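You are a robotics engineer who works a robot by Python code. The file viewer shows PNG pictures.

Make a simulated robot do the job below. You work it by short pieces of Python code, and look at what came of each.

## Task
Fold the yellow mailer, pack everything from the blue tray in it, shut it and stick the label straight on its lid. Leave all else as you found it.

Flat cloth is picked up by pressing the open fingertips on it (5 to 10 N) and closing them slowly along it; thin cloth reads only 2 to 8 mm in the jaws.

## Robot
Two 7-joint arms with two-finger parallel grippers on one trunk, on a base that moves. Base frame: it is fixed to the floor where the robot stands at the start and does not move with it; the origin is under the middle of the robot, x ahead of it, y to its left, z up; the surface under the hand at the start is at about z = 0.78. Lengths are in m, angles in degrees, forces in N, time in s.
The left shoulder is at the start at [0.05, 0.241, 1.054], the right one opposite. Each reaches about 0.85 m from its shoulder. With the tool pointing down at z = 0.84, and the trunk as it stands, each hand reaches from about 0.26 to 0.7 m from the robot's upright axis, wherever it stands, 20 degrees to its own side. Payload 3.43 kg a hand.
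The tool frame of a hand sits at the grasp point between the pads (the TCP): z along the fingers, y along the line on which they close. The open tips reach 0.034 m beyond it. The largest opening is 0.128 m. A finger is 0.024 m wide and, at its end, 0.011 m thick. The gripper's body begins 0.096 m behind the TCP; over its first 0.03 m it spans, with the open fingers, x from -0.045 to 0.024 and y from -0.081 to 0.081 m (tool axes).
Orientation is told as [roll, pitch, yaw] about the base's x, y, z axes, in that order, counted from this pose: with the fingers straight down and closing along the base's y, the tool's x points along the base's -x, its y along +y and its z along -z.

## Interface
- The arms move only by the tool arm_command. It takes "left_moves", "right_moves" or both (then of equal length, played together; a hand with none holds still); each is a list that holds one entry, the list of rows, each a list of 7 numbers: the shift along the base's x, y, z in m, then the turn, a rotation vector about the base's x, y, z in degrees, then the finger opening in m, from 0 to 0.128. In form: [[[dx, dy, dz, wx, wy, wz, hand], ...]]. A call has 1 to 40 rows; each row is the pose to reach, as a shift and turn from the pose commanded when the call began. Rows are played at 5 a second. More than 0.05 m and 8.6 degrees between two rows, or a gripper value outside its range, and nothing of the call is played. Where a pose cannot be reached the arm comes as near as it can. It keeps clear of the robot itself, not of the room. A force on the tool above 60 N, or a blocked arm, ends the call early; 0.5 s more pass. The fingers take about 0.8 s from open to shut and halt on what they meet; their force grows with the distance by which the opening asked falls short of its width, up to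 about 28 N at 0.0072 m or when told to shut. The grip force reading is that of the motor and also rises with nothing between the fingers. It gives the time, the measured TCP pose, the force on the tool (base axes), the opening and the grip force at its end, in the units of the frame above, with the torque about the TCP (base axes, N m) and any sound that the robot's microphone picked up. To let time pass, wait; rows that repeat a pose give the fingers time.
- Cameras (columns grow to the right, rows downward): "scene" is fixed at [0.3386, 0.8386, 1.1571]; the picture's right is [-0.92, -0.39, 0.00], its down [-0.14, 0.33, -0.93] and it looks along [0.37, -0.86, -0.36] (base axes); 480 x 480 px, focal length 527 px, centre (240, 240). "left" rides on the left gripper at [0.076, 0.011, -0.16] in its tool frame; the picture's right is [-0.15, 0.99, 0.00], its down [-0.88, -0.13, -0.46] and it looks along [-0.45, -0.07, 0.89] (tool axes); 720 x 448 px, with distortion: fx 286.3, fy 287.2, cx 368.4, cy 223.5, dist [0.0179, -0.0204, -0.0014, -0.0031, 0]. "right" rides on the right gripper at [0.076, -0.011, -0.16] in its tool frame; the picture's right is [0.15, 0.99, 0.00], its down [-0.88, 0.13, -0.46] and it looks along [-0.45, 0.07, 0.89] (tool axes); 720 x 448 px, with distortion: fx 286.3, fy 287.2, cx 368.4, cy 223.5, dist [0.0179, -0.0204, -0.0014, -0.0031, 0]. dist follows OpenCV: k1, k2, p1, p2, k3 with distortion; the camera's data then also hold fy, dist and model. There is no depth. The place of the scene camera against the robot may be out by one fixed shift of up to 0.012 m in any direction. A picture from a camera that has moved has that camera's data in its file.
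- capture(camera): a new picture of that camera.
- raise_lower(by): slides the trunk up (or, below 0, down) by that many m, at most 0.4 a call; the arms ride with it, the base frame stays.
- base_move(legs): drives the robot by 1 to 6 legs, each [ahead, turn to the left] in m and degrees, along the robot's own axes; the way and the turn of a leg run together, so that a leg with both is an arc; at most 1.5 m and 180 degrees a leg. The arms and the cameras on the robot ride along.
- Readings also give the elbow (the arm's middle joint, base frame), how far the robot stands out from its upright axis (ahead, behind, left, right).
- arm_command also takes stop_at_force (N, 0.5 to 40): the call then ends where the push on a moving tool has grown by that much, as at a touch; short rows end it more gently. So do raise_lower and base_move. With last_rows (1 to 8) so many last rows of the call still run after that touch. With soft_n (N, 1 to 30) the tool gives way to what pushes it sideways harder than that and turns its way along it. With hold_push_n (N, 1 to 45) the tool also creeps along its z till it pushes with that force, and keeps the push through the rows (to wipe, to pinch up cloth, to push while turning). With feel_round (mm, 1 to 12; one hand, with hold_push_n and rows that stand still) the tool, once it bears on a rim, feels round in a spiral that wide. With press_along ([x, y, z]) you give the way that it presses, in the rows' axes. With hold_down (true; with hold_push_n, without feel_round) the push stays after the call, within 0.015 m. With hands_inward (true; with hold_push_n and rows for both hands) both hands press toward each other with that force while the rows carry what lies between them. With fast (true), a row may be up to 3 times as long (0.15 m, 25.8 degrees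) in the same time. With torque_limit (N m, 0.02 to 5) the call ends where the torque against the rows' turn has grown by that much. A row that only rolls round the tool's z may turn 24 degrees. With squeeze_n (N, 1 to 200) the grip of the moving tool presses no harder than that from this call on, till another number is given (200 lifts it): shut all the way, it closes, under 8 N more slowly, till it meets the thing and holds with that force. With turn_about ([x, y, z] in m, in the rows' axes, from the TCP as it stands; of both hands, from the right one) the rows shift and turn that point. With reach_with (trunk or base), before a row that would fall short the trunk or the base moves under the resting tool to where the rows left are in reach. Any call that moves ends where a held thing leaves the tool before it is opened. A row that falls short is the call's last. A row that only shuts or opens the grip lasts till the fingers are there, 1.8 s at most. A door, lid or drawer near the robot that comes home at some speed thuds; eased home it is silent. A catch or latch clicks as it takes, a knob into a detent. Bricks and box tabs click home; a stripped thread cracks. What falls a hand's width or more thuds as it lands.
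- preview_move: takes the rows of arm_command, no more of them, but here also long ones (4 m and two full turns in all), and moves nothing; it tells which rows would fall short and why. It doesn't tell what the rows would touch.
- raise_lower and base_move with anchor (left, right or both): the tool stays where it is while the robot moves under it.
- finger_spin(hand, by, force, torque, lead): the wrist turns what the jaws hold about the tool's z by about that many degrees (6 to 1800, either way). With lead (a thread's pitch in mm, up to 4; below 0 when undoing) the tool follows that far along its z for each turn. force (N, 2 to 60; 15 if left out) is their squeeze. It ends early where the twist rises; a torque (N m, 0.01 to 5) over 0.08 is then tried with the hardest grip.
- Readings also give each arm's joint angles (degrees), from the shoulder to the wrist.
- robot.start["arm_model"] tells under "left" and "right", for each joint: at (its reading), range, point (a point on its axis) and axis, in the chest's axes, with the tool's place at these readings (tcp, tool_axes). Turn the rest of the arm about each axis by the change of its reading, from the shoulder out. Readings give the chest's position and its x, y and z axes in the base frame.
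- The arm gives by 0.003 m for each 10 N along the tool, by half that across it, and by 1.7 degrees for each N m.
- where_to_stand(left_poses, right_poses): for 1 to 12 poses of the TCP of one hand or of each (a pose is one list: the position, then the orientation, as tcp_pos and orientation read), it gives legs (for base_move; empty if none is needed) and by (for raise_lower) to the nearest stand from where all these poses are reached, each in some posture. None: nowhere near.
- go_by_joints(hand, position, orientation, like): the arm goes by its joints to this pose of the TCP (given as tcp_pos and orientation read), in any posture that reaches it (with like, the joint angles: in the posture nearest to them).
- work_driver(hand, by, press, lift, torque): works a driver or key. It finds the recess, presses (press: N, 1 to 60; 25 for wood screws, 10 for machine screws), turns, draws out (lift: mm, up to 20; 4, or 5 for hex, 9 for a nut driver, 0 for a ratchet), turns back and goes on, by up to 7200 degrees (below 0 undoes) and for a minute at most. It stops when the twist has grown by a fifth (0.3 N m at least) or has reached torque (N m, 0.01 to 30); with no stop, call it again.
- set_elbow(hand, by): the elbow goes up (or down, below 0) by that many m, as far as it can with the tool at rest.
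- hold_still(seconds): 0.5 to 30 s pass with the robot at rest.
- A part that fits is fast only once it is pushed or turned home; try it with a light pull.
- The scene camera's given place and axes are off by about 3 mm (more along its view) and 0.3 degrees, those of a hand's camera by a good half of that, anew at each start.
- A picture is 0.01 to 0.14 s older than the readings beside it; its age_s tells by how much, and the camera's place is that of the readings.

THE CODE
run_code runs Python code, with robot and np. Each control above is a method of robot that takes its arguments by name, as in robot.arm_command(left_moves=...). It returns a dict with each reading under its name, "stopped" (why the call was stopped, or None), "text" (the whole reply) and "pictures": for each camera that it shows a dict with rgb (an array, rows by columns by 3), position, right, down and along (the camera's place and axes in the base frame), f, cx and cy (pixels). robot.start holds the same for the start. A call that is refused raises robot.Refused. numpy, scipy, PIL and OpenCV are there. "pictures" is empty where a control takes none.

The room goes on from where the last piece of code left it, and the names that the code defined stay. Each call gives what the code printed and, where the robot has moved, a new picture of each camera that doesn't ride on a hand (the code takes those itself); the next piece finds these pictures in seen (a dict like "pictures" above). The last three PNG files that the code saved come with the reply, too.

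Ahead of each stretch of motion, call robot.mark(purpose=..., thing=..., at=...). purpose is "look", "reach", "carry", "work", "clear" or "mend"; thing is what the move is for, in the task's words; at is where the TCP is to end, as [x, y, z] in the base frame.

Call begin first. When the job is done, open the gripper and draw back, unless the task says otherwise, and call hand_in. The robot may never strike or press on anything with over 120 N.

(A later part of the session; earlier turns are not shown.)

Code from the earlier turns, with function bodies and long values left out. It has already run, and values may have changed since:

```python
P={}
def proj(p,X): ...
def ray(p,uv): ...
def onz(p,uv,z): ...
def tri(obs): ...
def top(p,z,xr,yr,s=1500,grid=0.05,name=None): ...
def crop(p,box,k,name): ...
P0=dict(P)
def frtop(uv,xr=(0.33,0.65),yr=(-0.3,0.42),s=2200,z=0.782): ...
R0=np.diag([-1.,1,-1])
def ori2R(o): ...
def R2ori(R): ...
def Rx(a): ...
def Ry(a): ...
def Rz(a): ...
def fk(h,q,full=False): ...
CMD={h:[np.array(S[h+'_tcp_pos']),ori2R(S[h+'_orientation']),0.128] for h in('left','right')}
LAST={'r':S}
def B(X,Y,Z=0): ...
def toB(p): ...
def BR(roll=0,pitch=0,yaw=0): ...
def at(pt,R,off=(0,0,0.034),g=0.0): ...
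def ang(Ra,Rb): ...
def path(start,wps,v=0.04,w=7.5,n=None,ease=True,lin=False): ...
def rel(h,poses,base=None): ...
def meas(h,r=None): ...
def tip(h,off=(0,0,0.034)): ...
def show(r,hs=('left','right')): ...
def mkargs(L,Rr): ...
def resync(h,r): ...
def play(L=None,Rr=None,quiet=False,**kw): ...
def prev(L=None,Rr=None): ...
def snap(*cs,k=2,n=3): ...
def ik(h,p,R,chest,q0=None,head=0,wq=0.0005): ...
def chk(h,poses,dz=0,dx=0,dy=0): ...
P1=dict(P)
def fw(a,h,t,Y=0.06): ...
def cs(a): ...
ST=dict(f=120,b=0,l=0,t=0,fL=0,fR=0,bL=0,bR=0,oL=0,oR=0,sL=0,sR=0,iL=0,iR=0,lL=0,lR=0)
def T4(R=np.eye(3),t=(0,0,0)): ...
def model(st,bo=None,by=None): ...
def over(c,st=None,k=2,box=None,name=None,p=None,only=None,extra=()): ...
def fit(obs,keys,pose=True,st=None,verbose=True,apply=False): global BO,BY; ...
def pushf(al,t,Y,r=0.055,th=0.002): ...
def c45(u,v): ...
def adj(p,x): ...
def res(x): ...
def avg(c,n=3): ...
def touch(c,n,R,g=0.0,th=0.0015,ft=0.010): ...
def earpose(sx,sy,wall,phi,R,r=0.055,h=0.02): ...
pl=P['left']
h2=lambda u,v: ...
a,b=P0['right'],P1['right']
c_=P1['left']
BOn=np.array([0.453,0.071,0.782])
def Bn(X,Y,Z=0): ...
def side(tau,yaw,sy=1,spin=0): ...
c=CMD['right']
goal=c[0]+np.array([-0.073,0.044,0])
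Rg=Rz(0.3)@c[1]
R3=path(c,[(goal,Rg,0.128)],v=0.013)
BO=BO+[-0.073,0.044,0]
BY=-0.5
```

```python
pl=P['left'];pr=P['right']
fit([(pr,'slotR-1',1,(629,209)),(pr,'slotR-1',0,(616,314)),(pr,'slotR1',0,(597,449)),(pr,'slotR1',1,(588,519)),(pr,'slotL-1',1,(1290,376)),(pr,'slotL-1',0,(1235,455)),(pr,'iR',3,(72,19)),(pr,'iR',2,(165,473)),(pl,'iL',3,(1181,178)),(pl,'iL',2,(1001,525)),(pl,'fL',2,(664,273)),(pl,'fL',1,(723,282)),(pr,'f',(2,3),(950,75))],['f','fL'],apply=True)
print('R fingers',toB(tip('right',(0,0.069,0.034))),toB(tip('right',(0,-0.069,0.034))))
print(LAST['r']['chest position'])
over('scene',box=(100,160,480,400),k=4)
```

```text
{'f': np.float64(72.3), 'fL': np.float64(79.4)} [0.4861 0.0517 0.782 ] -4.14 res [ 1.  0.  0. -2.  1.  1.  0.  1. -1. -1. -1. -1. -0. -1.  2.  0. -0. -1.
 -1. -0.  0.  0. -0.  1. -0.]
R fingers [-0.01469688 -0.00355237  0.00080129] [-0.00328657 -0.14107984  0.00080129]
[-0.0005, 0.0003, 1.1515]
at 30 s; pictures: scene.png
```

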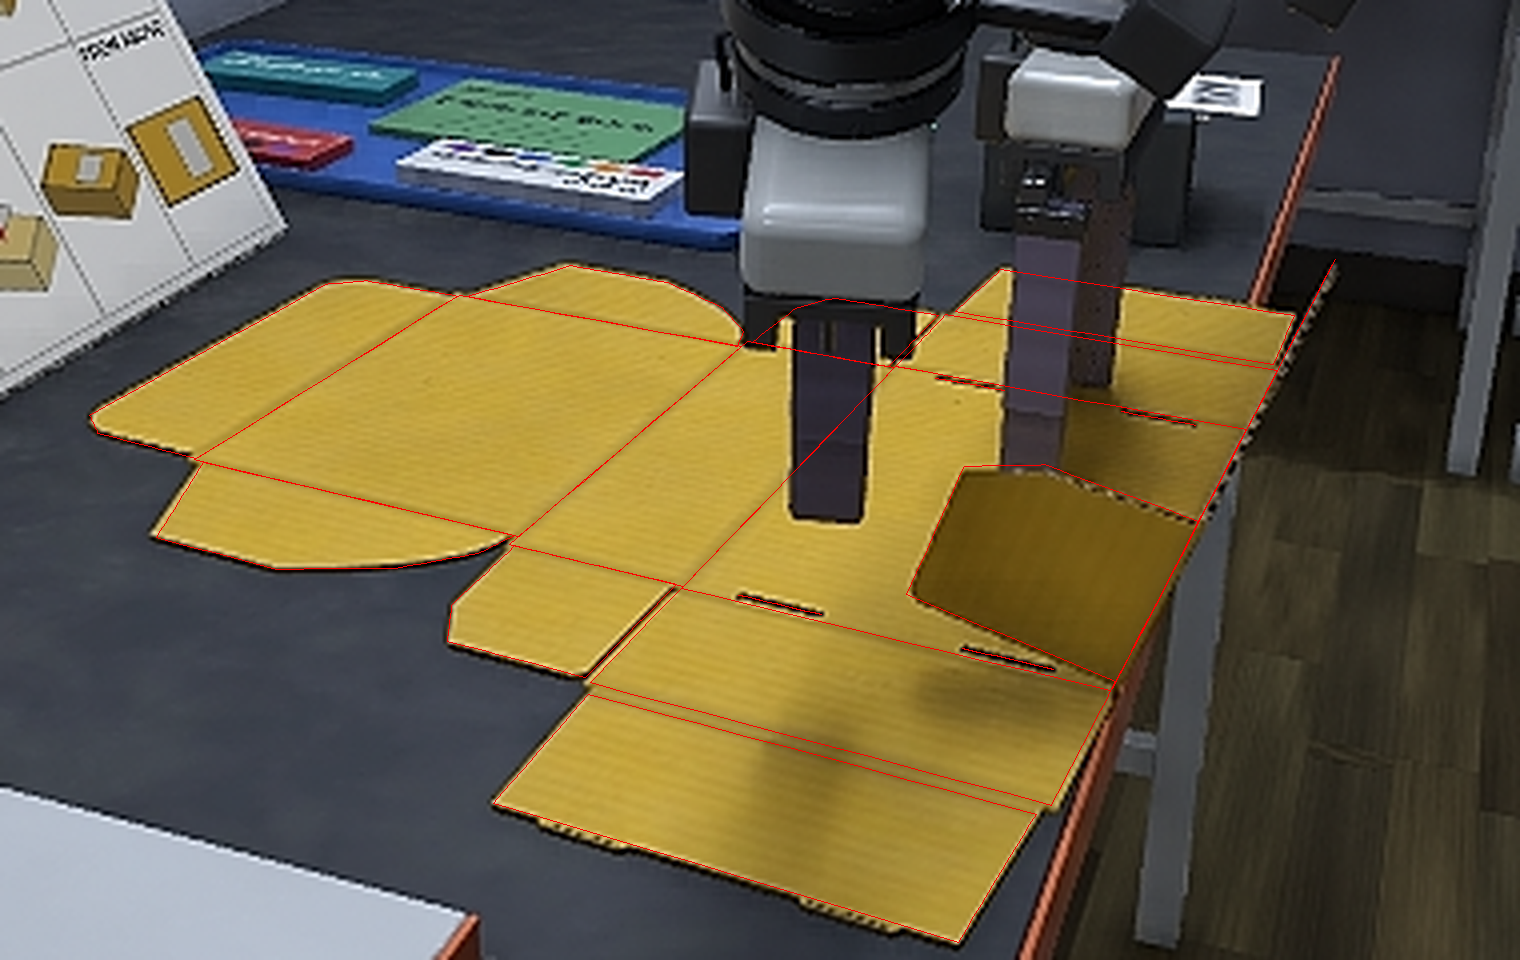

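```python
BOn=np.array([0.453,0.055,0.782])
Ce=(0.012,0,0.034)   # robot-side edge of the tips
def Rn(roll=0,pitch=0,yaw=0): return ori2R([roll,pitch,yaw])
def side(tau,yaw,sy=1,spin=0,by=0): return Rz(by+sy*yaw)@Rx(-sy*tau)@Rz(sy*(90+spin))@R0
p,R=meas('right')
W=[(p+[0,0,0.005],R,0.128,0.006), at(B(-0.052,-0.03,0.006),BR(0,-7,1),Ce,0.128)+(0.025,), at(B(-0.080,-0.004,0.005),BR(0,-10,0),Ce,0.128)+(0.018,),
   at(Bn(-0.082,0,0.005),Rn(0,-10,0),Ce,0.128)+(0.011,)]
R4=path(CMD['right'],W)
def rock(a,pitch): return at(Bn(-0.041-0.039*cs(a)[0],0,0.001-0.039*cs(a)[1]),Rn(0,pitch,0),Ce,0.128)
R5=path(R4[-1],[rock(0,-12),rock(8,-18),rock(15,-24),rock(22,-30)],v=0.005,w=5)
L5=path(CMD['left'],[at(Bn(0.10,0.24,0.085),side(40,15,spin=-35)),at(Bn(0.12,0.245,0.06),side(55,20))],n=len(R4))
prev(L5,R4+R5)
robot.mark(purpose="carry",thing="yellow mailer, pull it square to the table's edge",at=R4[-1][0].round(3).tolist())
r=play(L5,R4)
snap('right','left','scene')
BO=BOn.copy(); BY=0
over('right'); over('left'); over('scene',box=(100,160,480,400),k=4)
```

```text
16 rows: every row is in reach
t 33.8 stopped: None
  left [0.561, 0.3249, 0.86] [-1.1, 54.7, 109.1] F [-0.3, -0.1, 0.3] M [-0.01, 0.0, 0.01] open 0.0 19.9 q [79, 60, -104, 64, -23, 58, -98]
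  right [0.3759, 0.0559, 0.8214] [-0.3, -9.5, 0.4] F [-0.6, 0.3, 0.2] M [0.0, -0.01, 0.01] open 0.1282 0.0 q [80, 4, -98, 100, -110, 84, -82]
  > left joints allow a turn about the tool's z of: [80.0, -280.0]
  > right joints allow a turn about the tool's z of: [280.0, -90.0]
at 34 s; pictures: scene, right.png, left.png, scene.png
```

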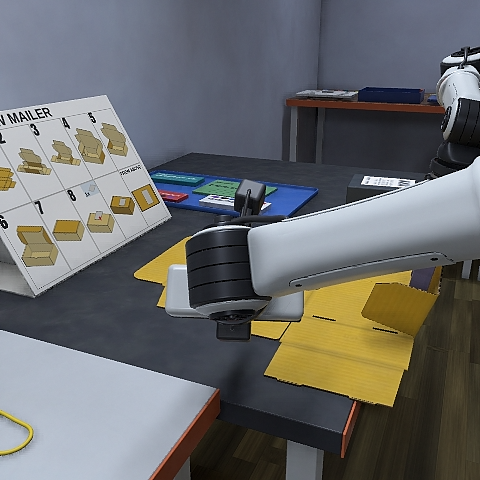

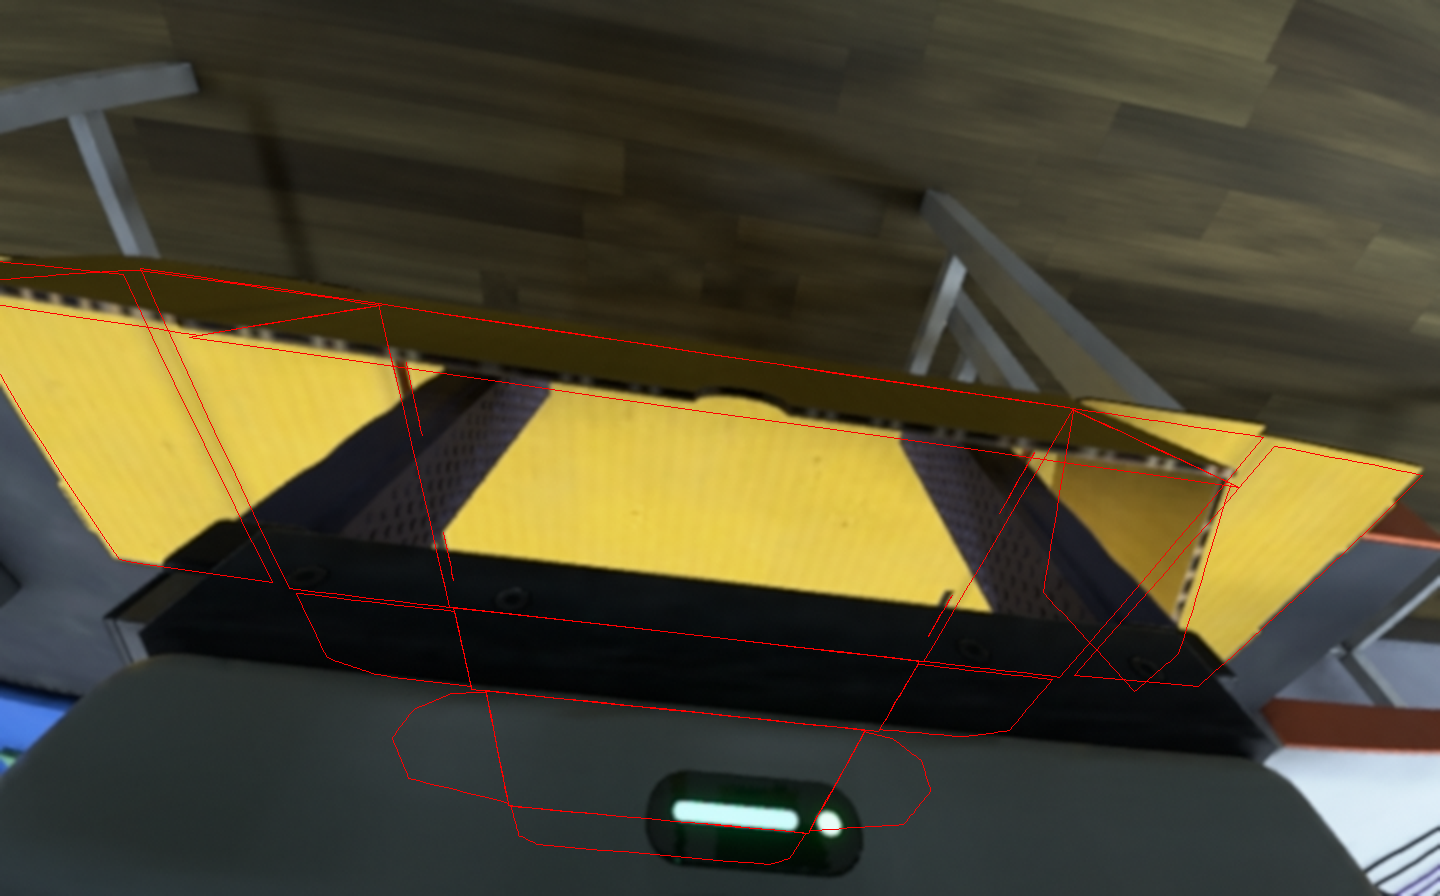

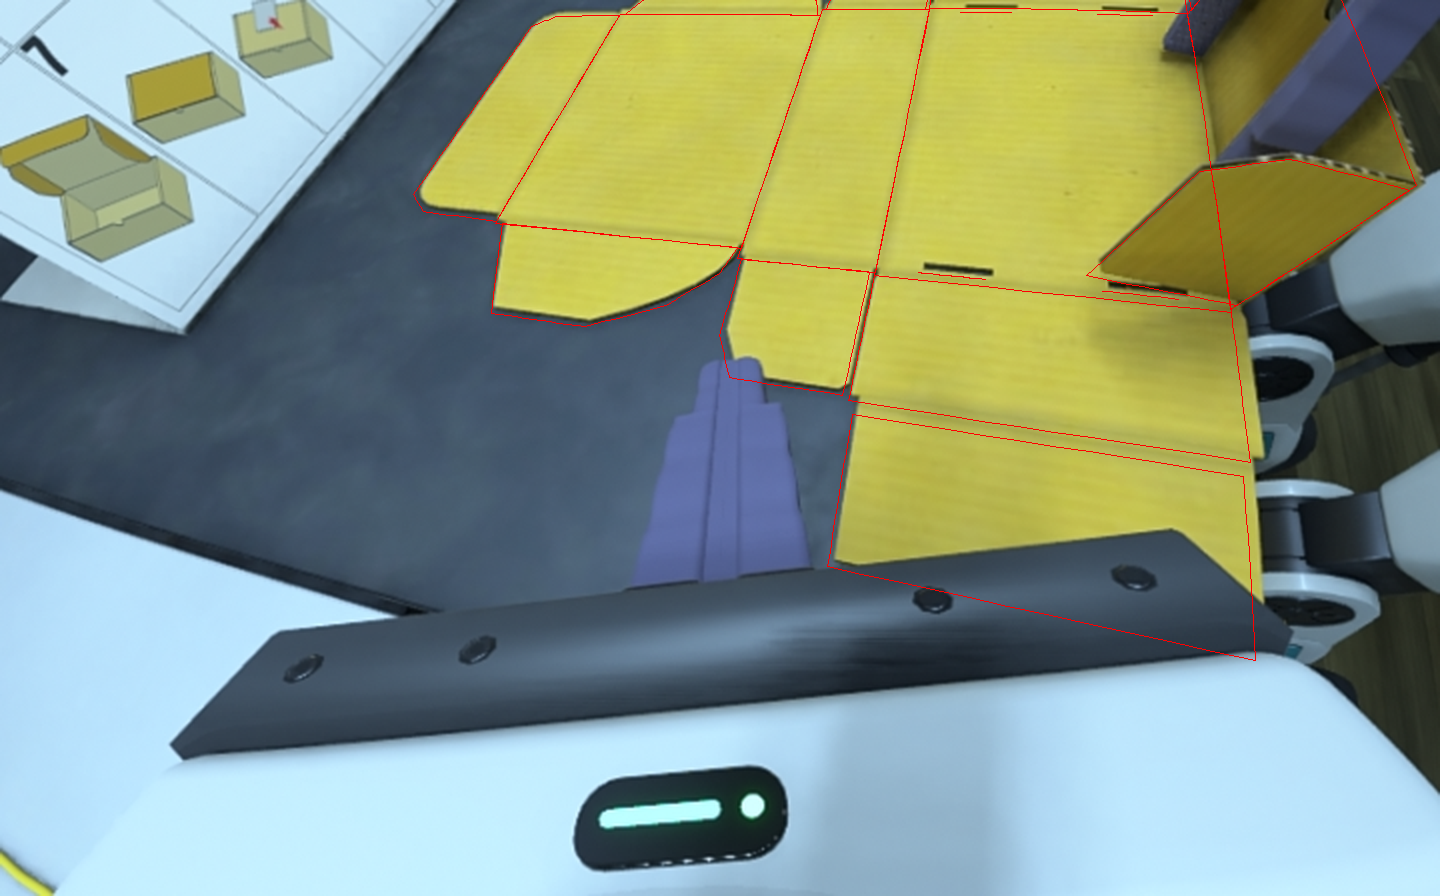

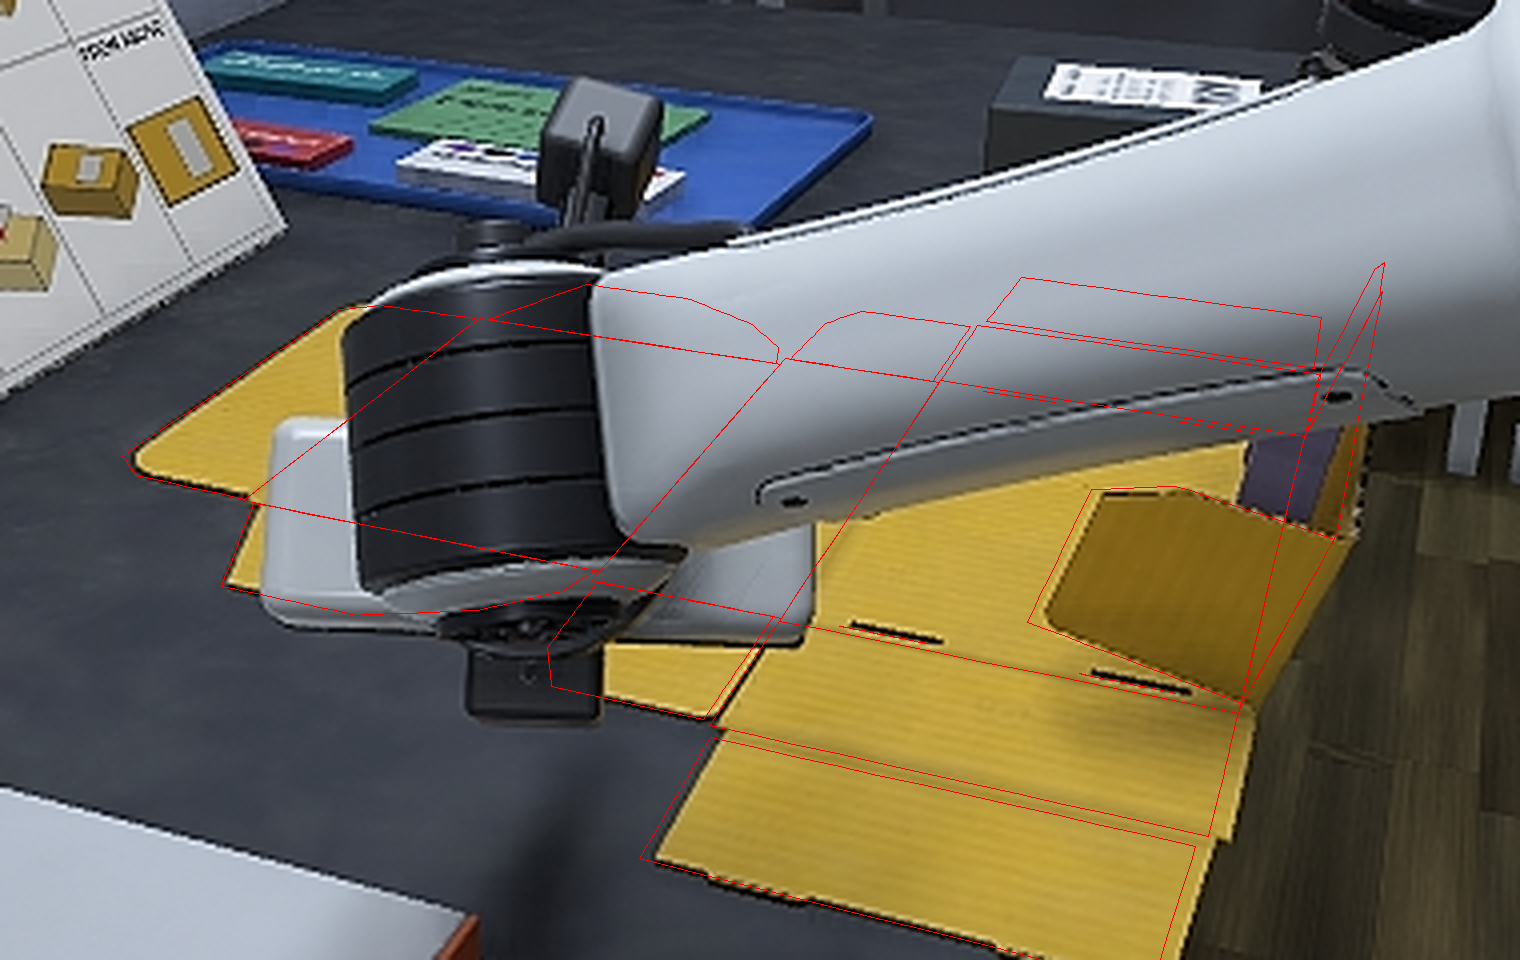

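```python
pl=P['left'];pr=P['right']
fit([(pl,'slotL1',1,(924,266)),(pl,'slotL1',0,(993,272)),(pl,'slotL-1',0,(1109,284)),(pl,'iL',2,(834,560)),(pl,'lL',4,(494,305)),(pr,'iL',3,(1421,469)),(pr,'iR',2,(113,558)),(pl,'fL',2,(1205,167)),(pl,'f',2,(1422,182))],['f','fL'],apply=True)
robot.mark(purpose="work",thing="rock the yellow mailer on the table's edge to lift its back wall",at=R5[-1][0].round(3).tolist())
r=play(None,R5)
snap('left','scene')
```

```text
{'f': np.float64(72.2), 'fL': np.float64(79.0)} [0.4509 0.0515 0.782 ] 0.06 res [-1.  2. -3.  3. -2.  2.  1. -0.  4.  5. -1.  0. -2. -2.  1. -0. -2. -3.]
t 35.3 stopped: None
  right [0.3667, 0.0559, 0.8028] [0.0, -29.7, 0.1] F [-0.9, -0.8, 2.8] M [-0.02, -0.03, -0.03] open 0.1282 0.1 q [80, -1, -110, 109, -133, 89, -62]
  > right joints allow a turn about the tool's z of: [260.0, -120.0]
at 35 s; pictures: scene, left.png, scene.png
```

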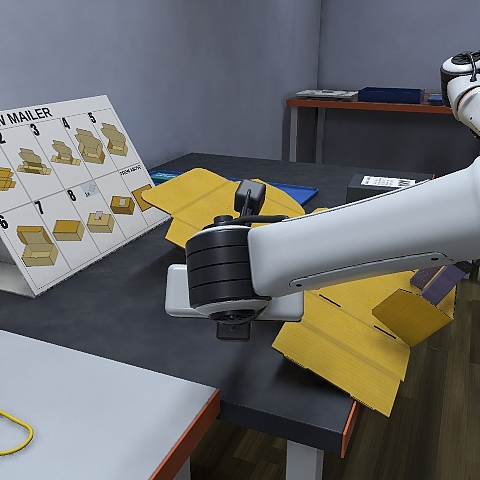

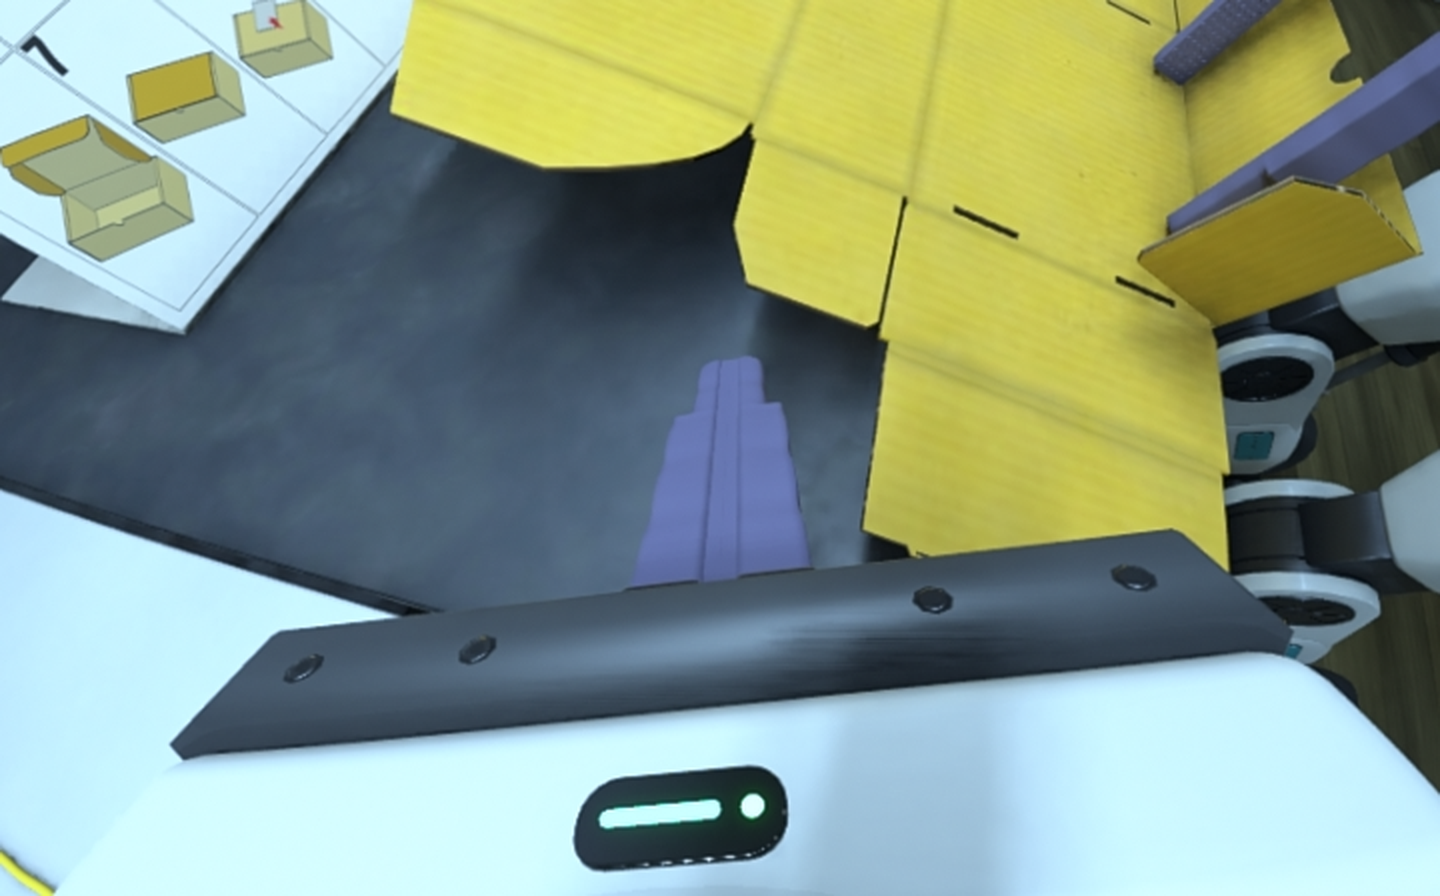

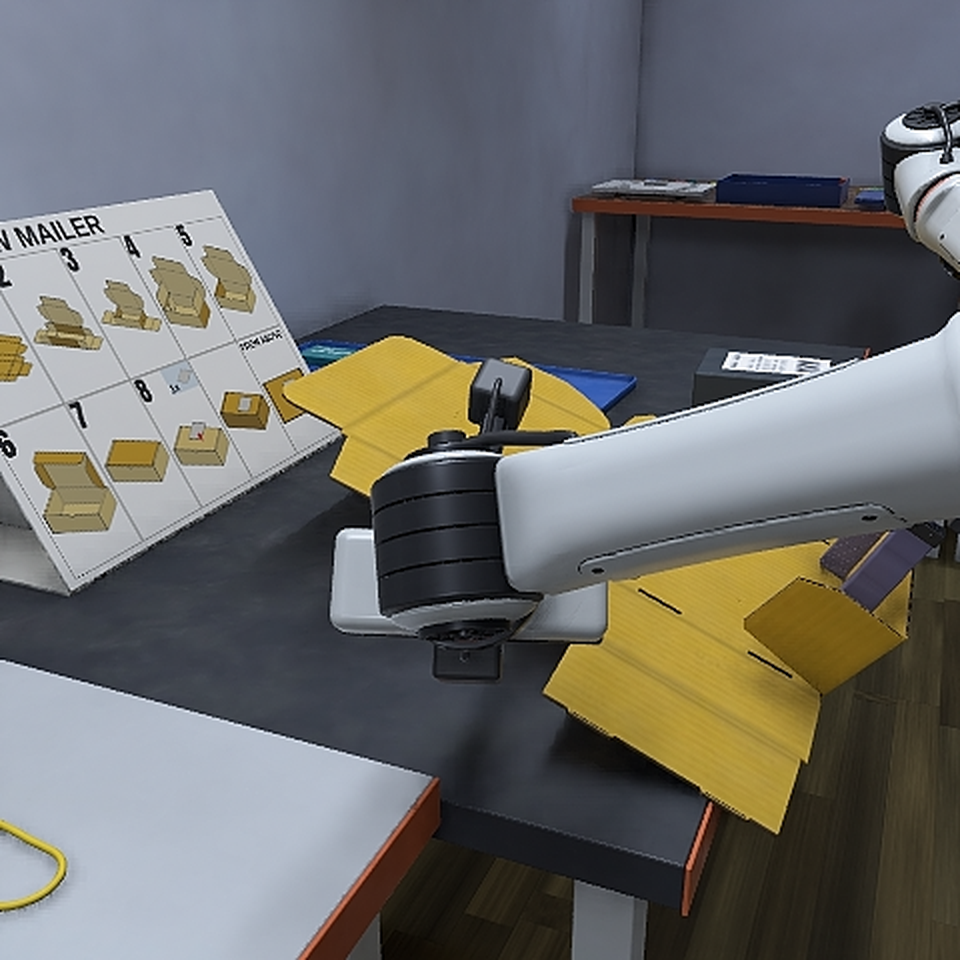

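```python
_model=model
def model(st,bo=None,by=None):
    m=_model(st,bo,by); a=st.get('pit',0)
    if a:
        piv=np.array([0.412,0,0.780]); Q=Ry(-a); m={k:(v-piv)@Q.T+piv for k,v in m.items()}
    return m
ST['pit']=20
pl=P['left'];ps=P['scene']
a_,bo_,by_=fit([(pl,'slotL1',1,(955,209)),(pl,'slotL1',0,(1018,235)),(pl,'slotL-1',0,(1116,279)),(pl,'slotL-1',1,(1174,303)),(pl,'iL',2,(864,527)),(pl,'lL',4,(391,112)),(pl,'lL',3,(544,166)),(pl,'bL',2,(747,283)),(pl,'b',2,(753,138)),
  (ps,'iL',2,(543,692)),(ps,'iL',3,(779,832)),(ps,'t',2,(283,392)),(ps,'lL',4,(331,477))],['pit','b','l','t','oL','bL','lL'])
m=model(a_,bo_,by_)
for k in('b','bL','lL','t'): print(k,m[k].round(3).tolist())
```

```text
{'pit': np.float64(22.3), 'b': np.float64(-3.2), 'l': np.float64(0.4), 't': np.float64(6.6), 'oL': np.float64(-0.4), 'bL': np.float64(0.3), 'lL': np.float64(2.8)} [0.4525 0.0505 0.782 ] 0.65 res [-1. -0. -2.  1. -2. -1. -2. -1.  3.  4.  2.  0.  1.  1. -0. -0. -1. -1.
 -1. -1. -3. -1.  4.  2.  1. -3.]
b [[0.525, -0.071, 0.829], [0.523, 0.174, 0.828], [0.594, 0.175, 0.853], [0.597, -0.07, 0.854]]
bL [[0.526, 0.174, 0.829], [0.525, 0.251, 0.829], [0.578, 0.252, 0.847], [0.589, 0.228, 0.851], [0.592, 0.175, 0.852]]
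lL [[0.596, 0.167, 0.853], [0.6, 0.187, 0.856], [0.621, 0.213, 0.864], [0.658, 0.234, 0.879], [0.713, 0.235, 0.898], [0.739, 0.168, 0.904]]
t [[0.746, -0.059, 0.907], [0.744, 0.167, 0.906], [0.793, 0.166, 0.93], [0.808, 0.152, 0.937], [0.81, -0.042, 0.938], [0.796, -0.056, 0.931]]
at 35 s; pictures: none, as the robot has not moved
```

```python
ST['pit']=0; BO=np.array([0.452,0.051,0.782]); BY=0.3
L6=path(CMD['left'],[at([0.574,0.278,0.812],side(60,18))+(0.02,),at([0.577,0.235,0.802],side(62,15))+(0.025,),at([0.582,0.158,0.800],side(62,12))+(0.02,)])
R6=path(CMD['right'],[rock(10,-30)+(0.006,),at(Bn(-0.066,0.002,0.004),Rn(0,-35),Ce,0.128)+(0.012,),at(Bn(-0.03,0.005,0.014),Rn(0,-42),Ce,0.128)+(0.02,),at(Bn(0.0,0.008,0.014),Rn(0,-45),Ce,0.128)+(0.02,),at(Bn(0.0,0.008,0.002),Rn(0,-45),Ce,0.128)+(0.007,)])
prev(L6+[L6[-1]]*len(R6),[tuple(CMD['right'])]*len(L6)+R6)
robot.mark(purpose="reach",thing="yellow mailer, under its back wall",at=L6[-1][0].round(3).tolist())
r=play(L6); show(r,['right'])
snap('left','scene')
```

```text
18 rows: every row is in reach
t 37.4 stopped: None
  left [0.5735, 0.1864, 0.8173] [-1.1, 62.1, 101.0] F [0.5, 0.3, 0.3] M [-0.01, -0.04, 0.0] open 0.0 19.2 q [70, 45, -100, 60, -17, 54, -106]
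  > left joints allow a turn about the tool's z of: [80.0, -300.0]
t 37.4 stopped: None
  right [0.368, 0.056, 0.8017] [0.0, -29.2, 0.1] F [-0.8, -0.4, -0.1] M [-0.04, -0.04, 0.02] open 0.1282 0.1 q [80, -1, -110, 109, -133, 88, -62]
  > left joints allow a turn about the tool's z of: [80.0, -300.0]
at 37 s; pictures: scene, left.png, scene.png
```

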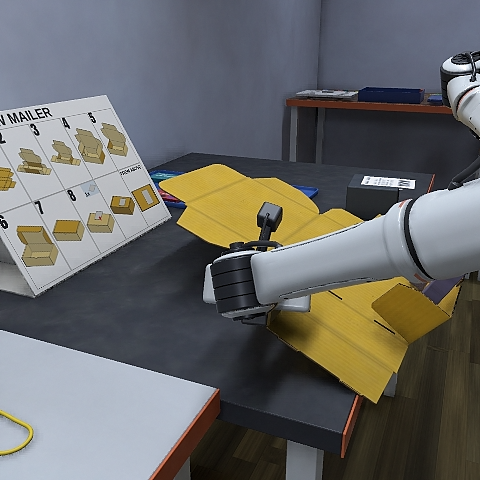

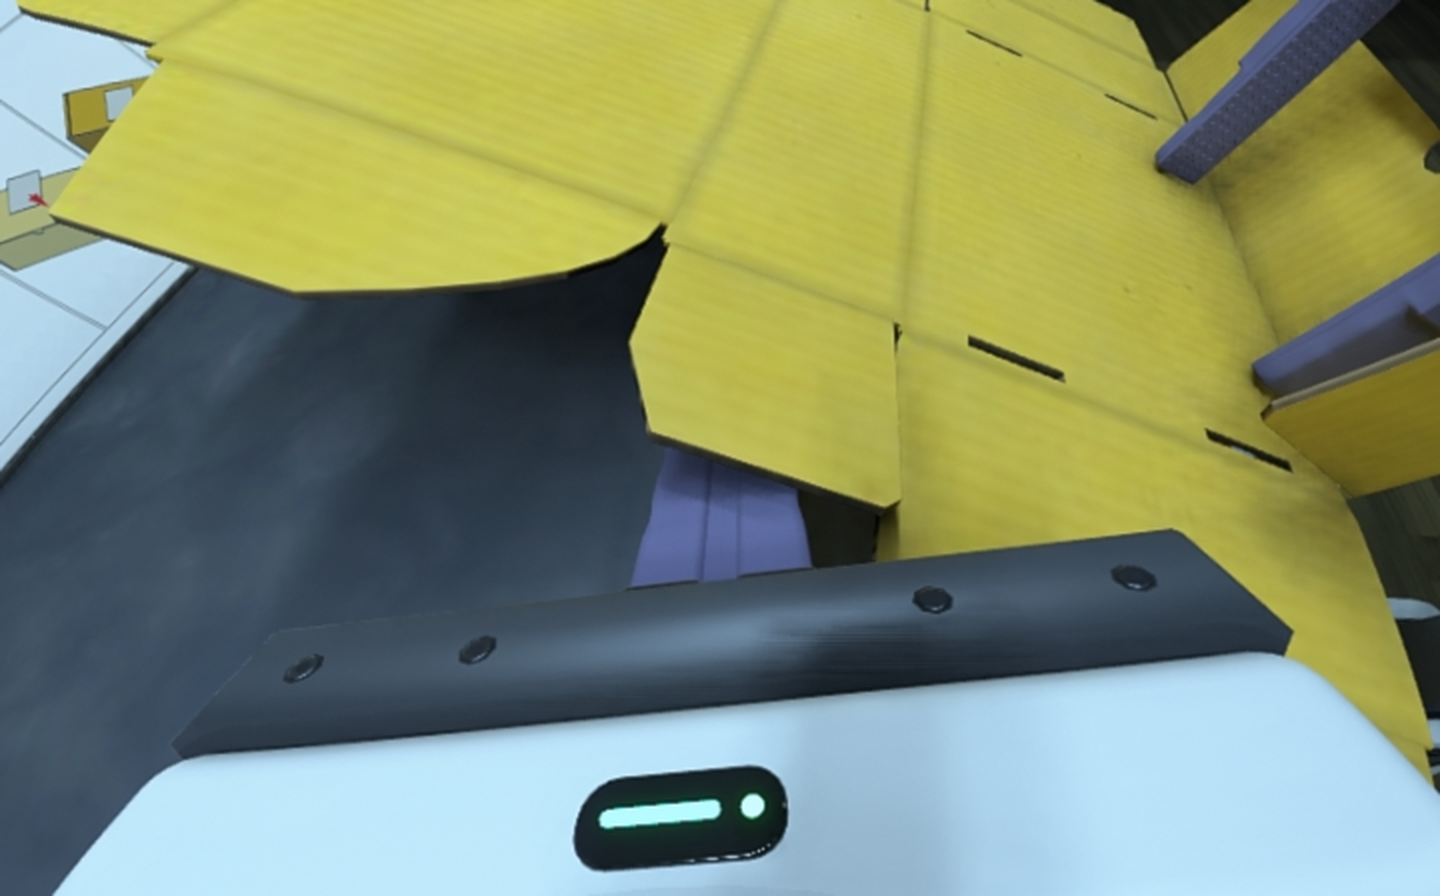

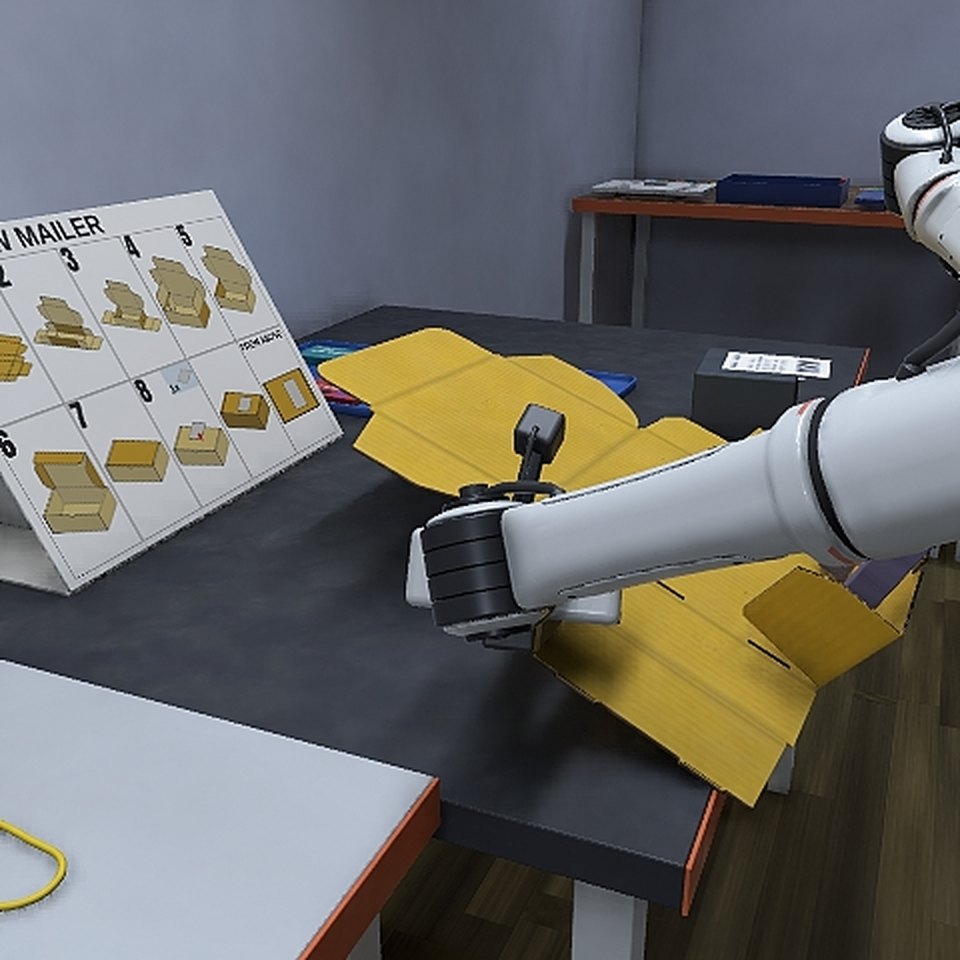

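```python
def model(st,bo=None,by=None):
    m=_model(st,bo,by); a=st.get('pit',0); b=st.get('rol',0); dz=st.get('dz',0)
    if a or b or dz:
        piv=np.array([0.412,0,0.780]); Q=Ry(-a)@Rx(b); m={k:(v-piv)@Q.T+piv+[0,0,dz/1000] for k,v in m.items()}
    return m
ST.update(pit=25,rol=0.1,dz=0)
pl=P['left'];ps=P['scene']
a_,bo_,by_=fit([(pl,'slotL1',1,(969,340)),(pl,'slotL1',0,(1063,376)),(pl,'slotL-1',0,(1207,433)),(pl,'slotL-1',1,(1291,467)),(pl,'slotR1',1,(967,32)),(pl,'slotR-1',1,(1156,118)),(pl,'lL',4,(50,213)),(pl,'lL',3,(296,291)),(pl,'bL',2,(648,430)),(pl,'b',2,(668,243)),
  (ps,'iL',2,(534,654)),(ps,'iL',3,(753,806)),(ps,'t',2,(319,372)),(ps,'lL',4,(354,448))],['pit','rol','dz','b','l','t','oL','bL','lL'])
m=model(a_,bo_,by_)
for k in('base','b','bL','lL','t'): print(k,m[k].round(3).tolist())
```

```text
{'pit': np.float64(23.4), 'rol': np.float64(-0.1), 'dz': np.float64(1.6), 'b': np.float64(-3.1), 'l': np.float64(-0.1), 't': np.float64(4.5), 'oL': np.float64(0.1), 'bL': np.float64(12.5), 'lL': np.float64(2.7)} [0.4437 0.0377 0.782 ] -4.83 res [ 1.  1.  1.  1.  1.  0. -1. -2. -1. -1. -1. -0.  0.  1.  0. -0.  2.  0.
 -0.  1. -3. -1. -3. -2.  1.  0. -0. -3.]
base [[0.356, -0.079, 0.76], [0.376, 0.169, 0.768], [0.525, 0.155, 0.832], [0.505, -0.093, 0.824]]
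b [[0.505, -0.091, 0.824], [0.524, 0.153, 0.832], [0.595, 0.147, 0.858], [0.576, -0.098, 0.85]]
bL [[0.527, 0.153, 0.833], [0.527, 0.227, 0.851], [0.58, 0.223, 0.871], [0.591, 0.198, 0.869], [0.593, 0.147, 0.857]]
lL [[0.596, 0.138, 0.859], [0.602, 0.158, 0.862], [0.625, 0.182, 0.872], [0.664, 0.199, 0.887], [0.718, 0.194, 0.907], [0.738, 0.126, 0.911]]
t [[0.725, -0.102, 0.905], [0.743, 0.124, 0.912], [0.793, 0.117, 0.935], [0.806, 0.102, 0.941], [0.791, -0.092, 0.935], [0.775, -0.104, 0.928]]
at 37 s; pictures: none, as the robot has not moved
```

```python
print(tip('right',Ce))
R7=path(CMD['right'],[rock(26,-32),rock(31,-36)],v=0.004)
L7=path(CMD['left'],[at([0.579,0.155,0.798],side(63,11))+(0.003,),at([0.574,0.128,0.798],side(63,8))+(0.012,)])
prev(L7,R7)
robot.mark(purpose="reach",thing="yellow mailer, under its back wall",at=L7[-1][0].round(3).tolist())
r=play(L7,R7)
snap('left','scene')
```

```text
[0.37411215 0.05601067 0.76616633]
5 rows: every row is in reach
t 38.8 stopped: None
  left [0.5667, 0.157, 0.8137] [-0.8, 62.5, 97.0] F [0.0, 1.8, 2.4] M [0.2, 0.14, -0.07] open 0.0 19.6 q [69, 41, -99, 58, -18, 56, -106]
  right [0.365, 0.0553, 0.7988] [-0.1, -35.4, 0.2] F [-5.1, -3.3, 9.8] M [0.07, 0.05, -0.02] open 0.1281 0.1 q [79, -4, -114, 110, -139, 92, -57]
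  > left joints allow a turn about the tool's z of: [70.0, -300.0]
  > right joints allow a turn about the tool's z of: [250.0, -110.0]
at 39 s; pictures: scene, left.png, scene.png
```

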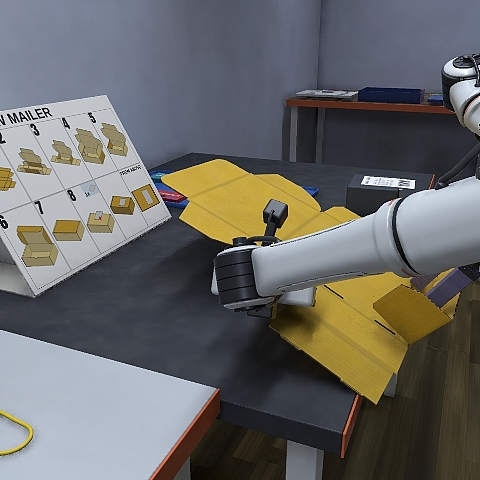

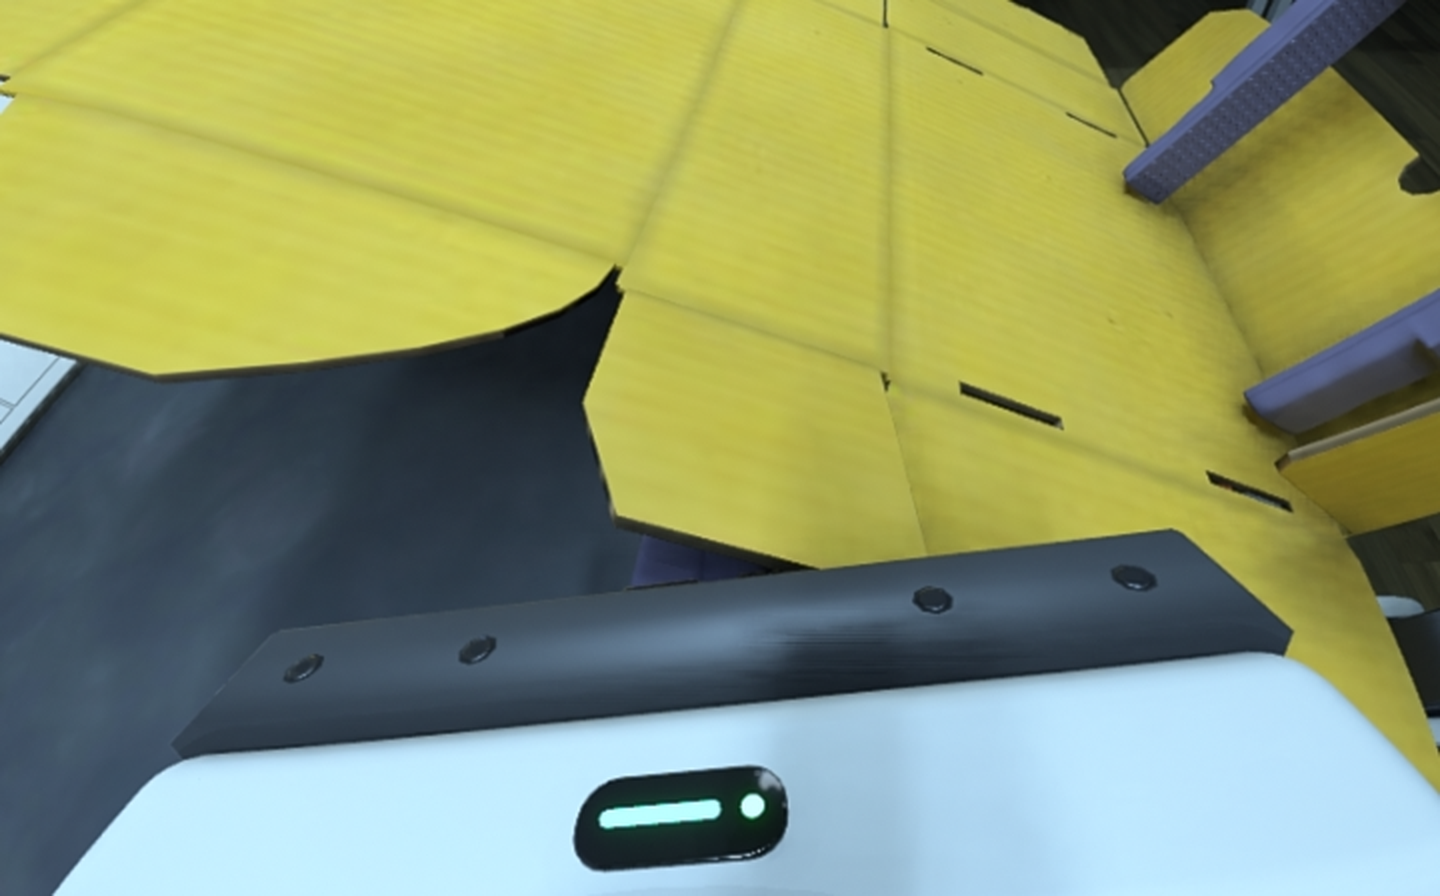

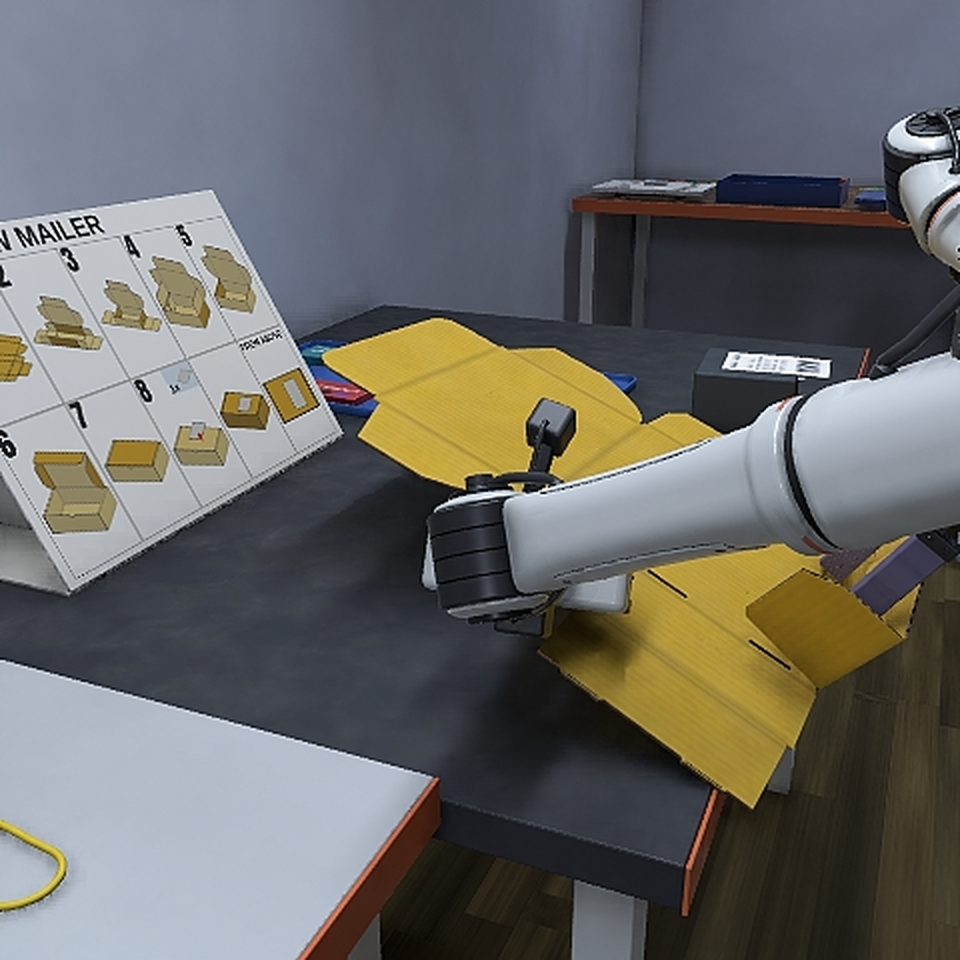

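```python
BO=np.array([0.4437,0.0377,0.782]); BY=-4.83
Rh=BR(0,-45,0)
R8=path(CMD['right'],[at([0.375,0.056,0.773],Rn(0,-36),Ce,0.128)+(0.008,),at([0.388,0.055,0.787],Rn(0,-39,-1),Ce,0.128)+(0.015,),at([0.42,0.052,0.802],Rn(0,-43,-3),Ce,0.128)+(0.02,),at(B(0.003,0.008,0.024),Rh,Ce,0.128)+(0.02,),at(B(0.005,0.008,0.012),Rh,Ce,0.128)+(0.008,),at(B(0.005,0.008,0.002),Rh,Ce,0.128)+(0.005,)])
L8=path(CMD['left'],[at([0.58,0.133,0.811],side(62,5)),at([0.583,0.135,0.821],side(62,1))],n=len(R8)-3)
prev(L8,R8)
robot.mark(purpose="work",thing="hold the yellow mailer's base down",at=R8[-1][0].round(3).tolist())
r=play(L8,R8)
try:
    r=play(None,[tuple(CMD['right'])]*3,hold_push_n=25,hold_down=True,press_along=[0,0,-1])
except robot.Refused as e: print('refused',e)
print(tip('right',Ce))
snap('left','scene')
```

```text
11 rows: every row is in reach
t 41.1 stopped: None
  left [0.5794, 0.1629, 0.8348] [-1.5, 61.7, 89.7] F [2.5, 0.5, -5.8] M [0.17, -0.1, 0.07] open 0.0 19.6 q [72, 35, -99, 45, -20, 69, -108]
  right [0.4327, 0.047, 0.8242] [1.5, -45.5, -5.9] F [-2.3, -3.6, 21.9] M [0.53, -0.35, 0.03] open 0.127 0.0 q [82, -3, -114, 105, -145, 93, -56]
  > left joints allow a turn about the tool's z of: [70.0, -290.0]
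  > right joints allow a turn about the tool's z of: [250.0, -100.0]
t 41.9 stopped: None
  right [0.4326, 0.047, 0.8238] [1.5, -45.8, -6.0] F [-2.7, -4.5, 24.4] M [0.53, -0.38, 0.06] open 0.127 0.1 q [82, -3, -115, 105, -145, 93, -56]
  > right joints allow a turn about the tool's z of: [250.0, -100.0]
[0.44860601 0.04621262 0.79150158]
at 42 s; pictures: scene, left.png, scene.png
```

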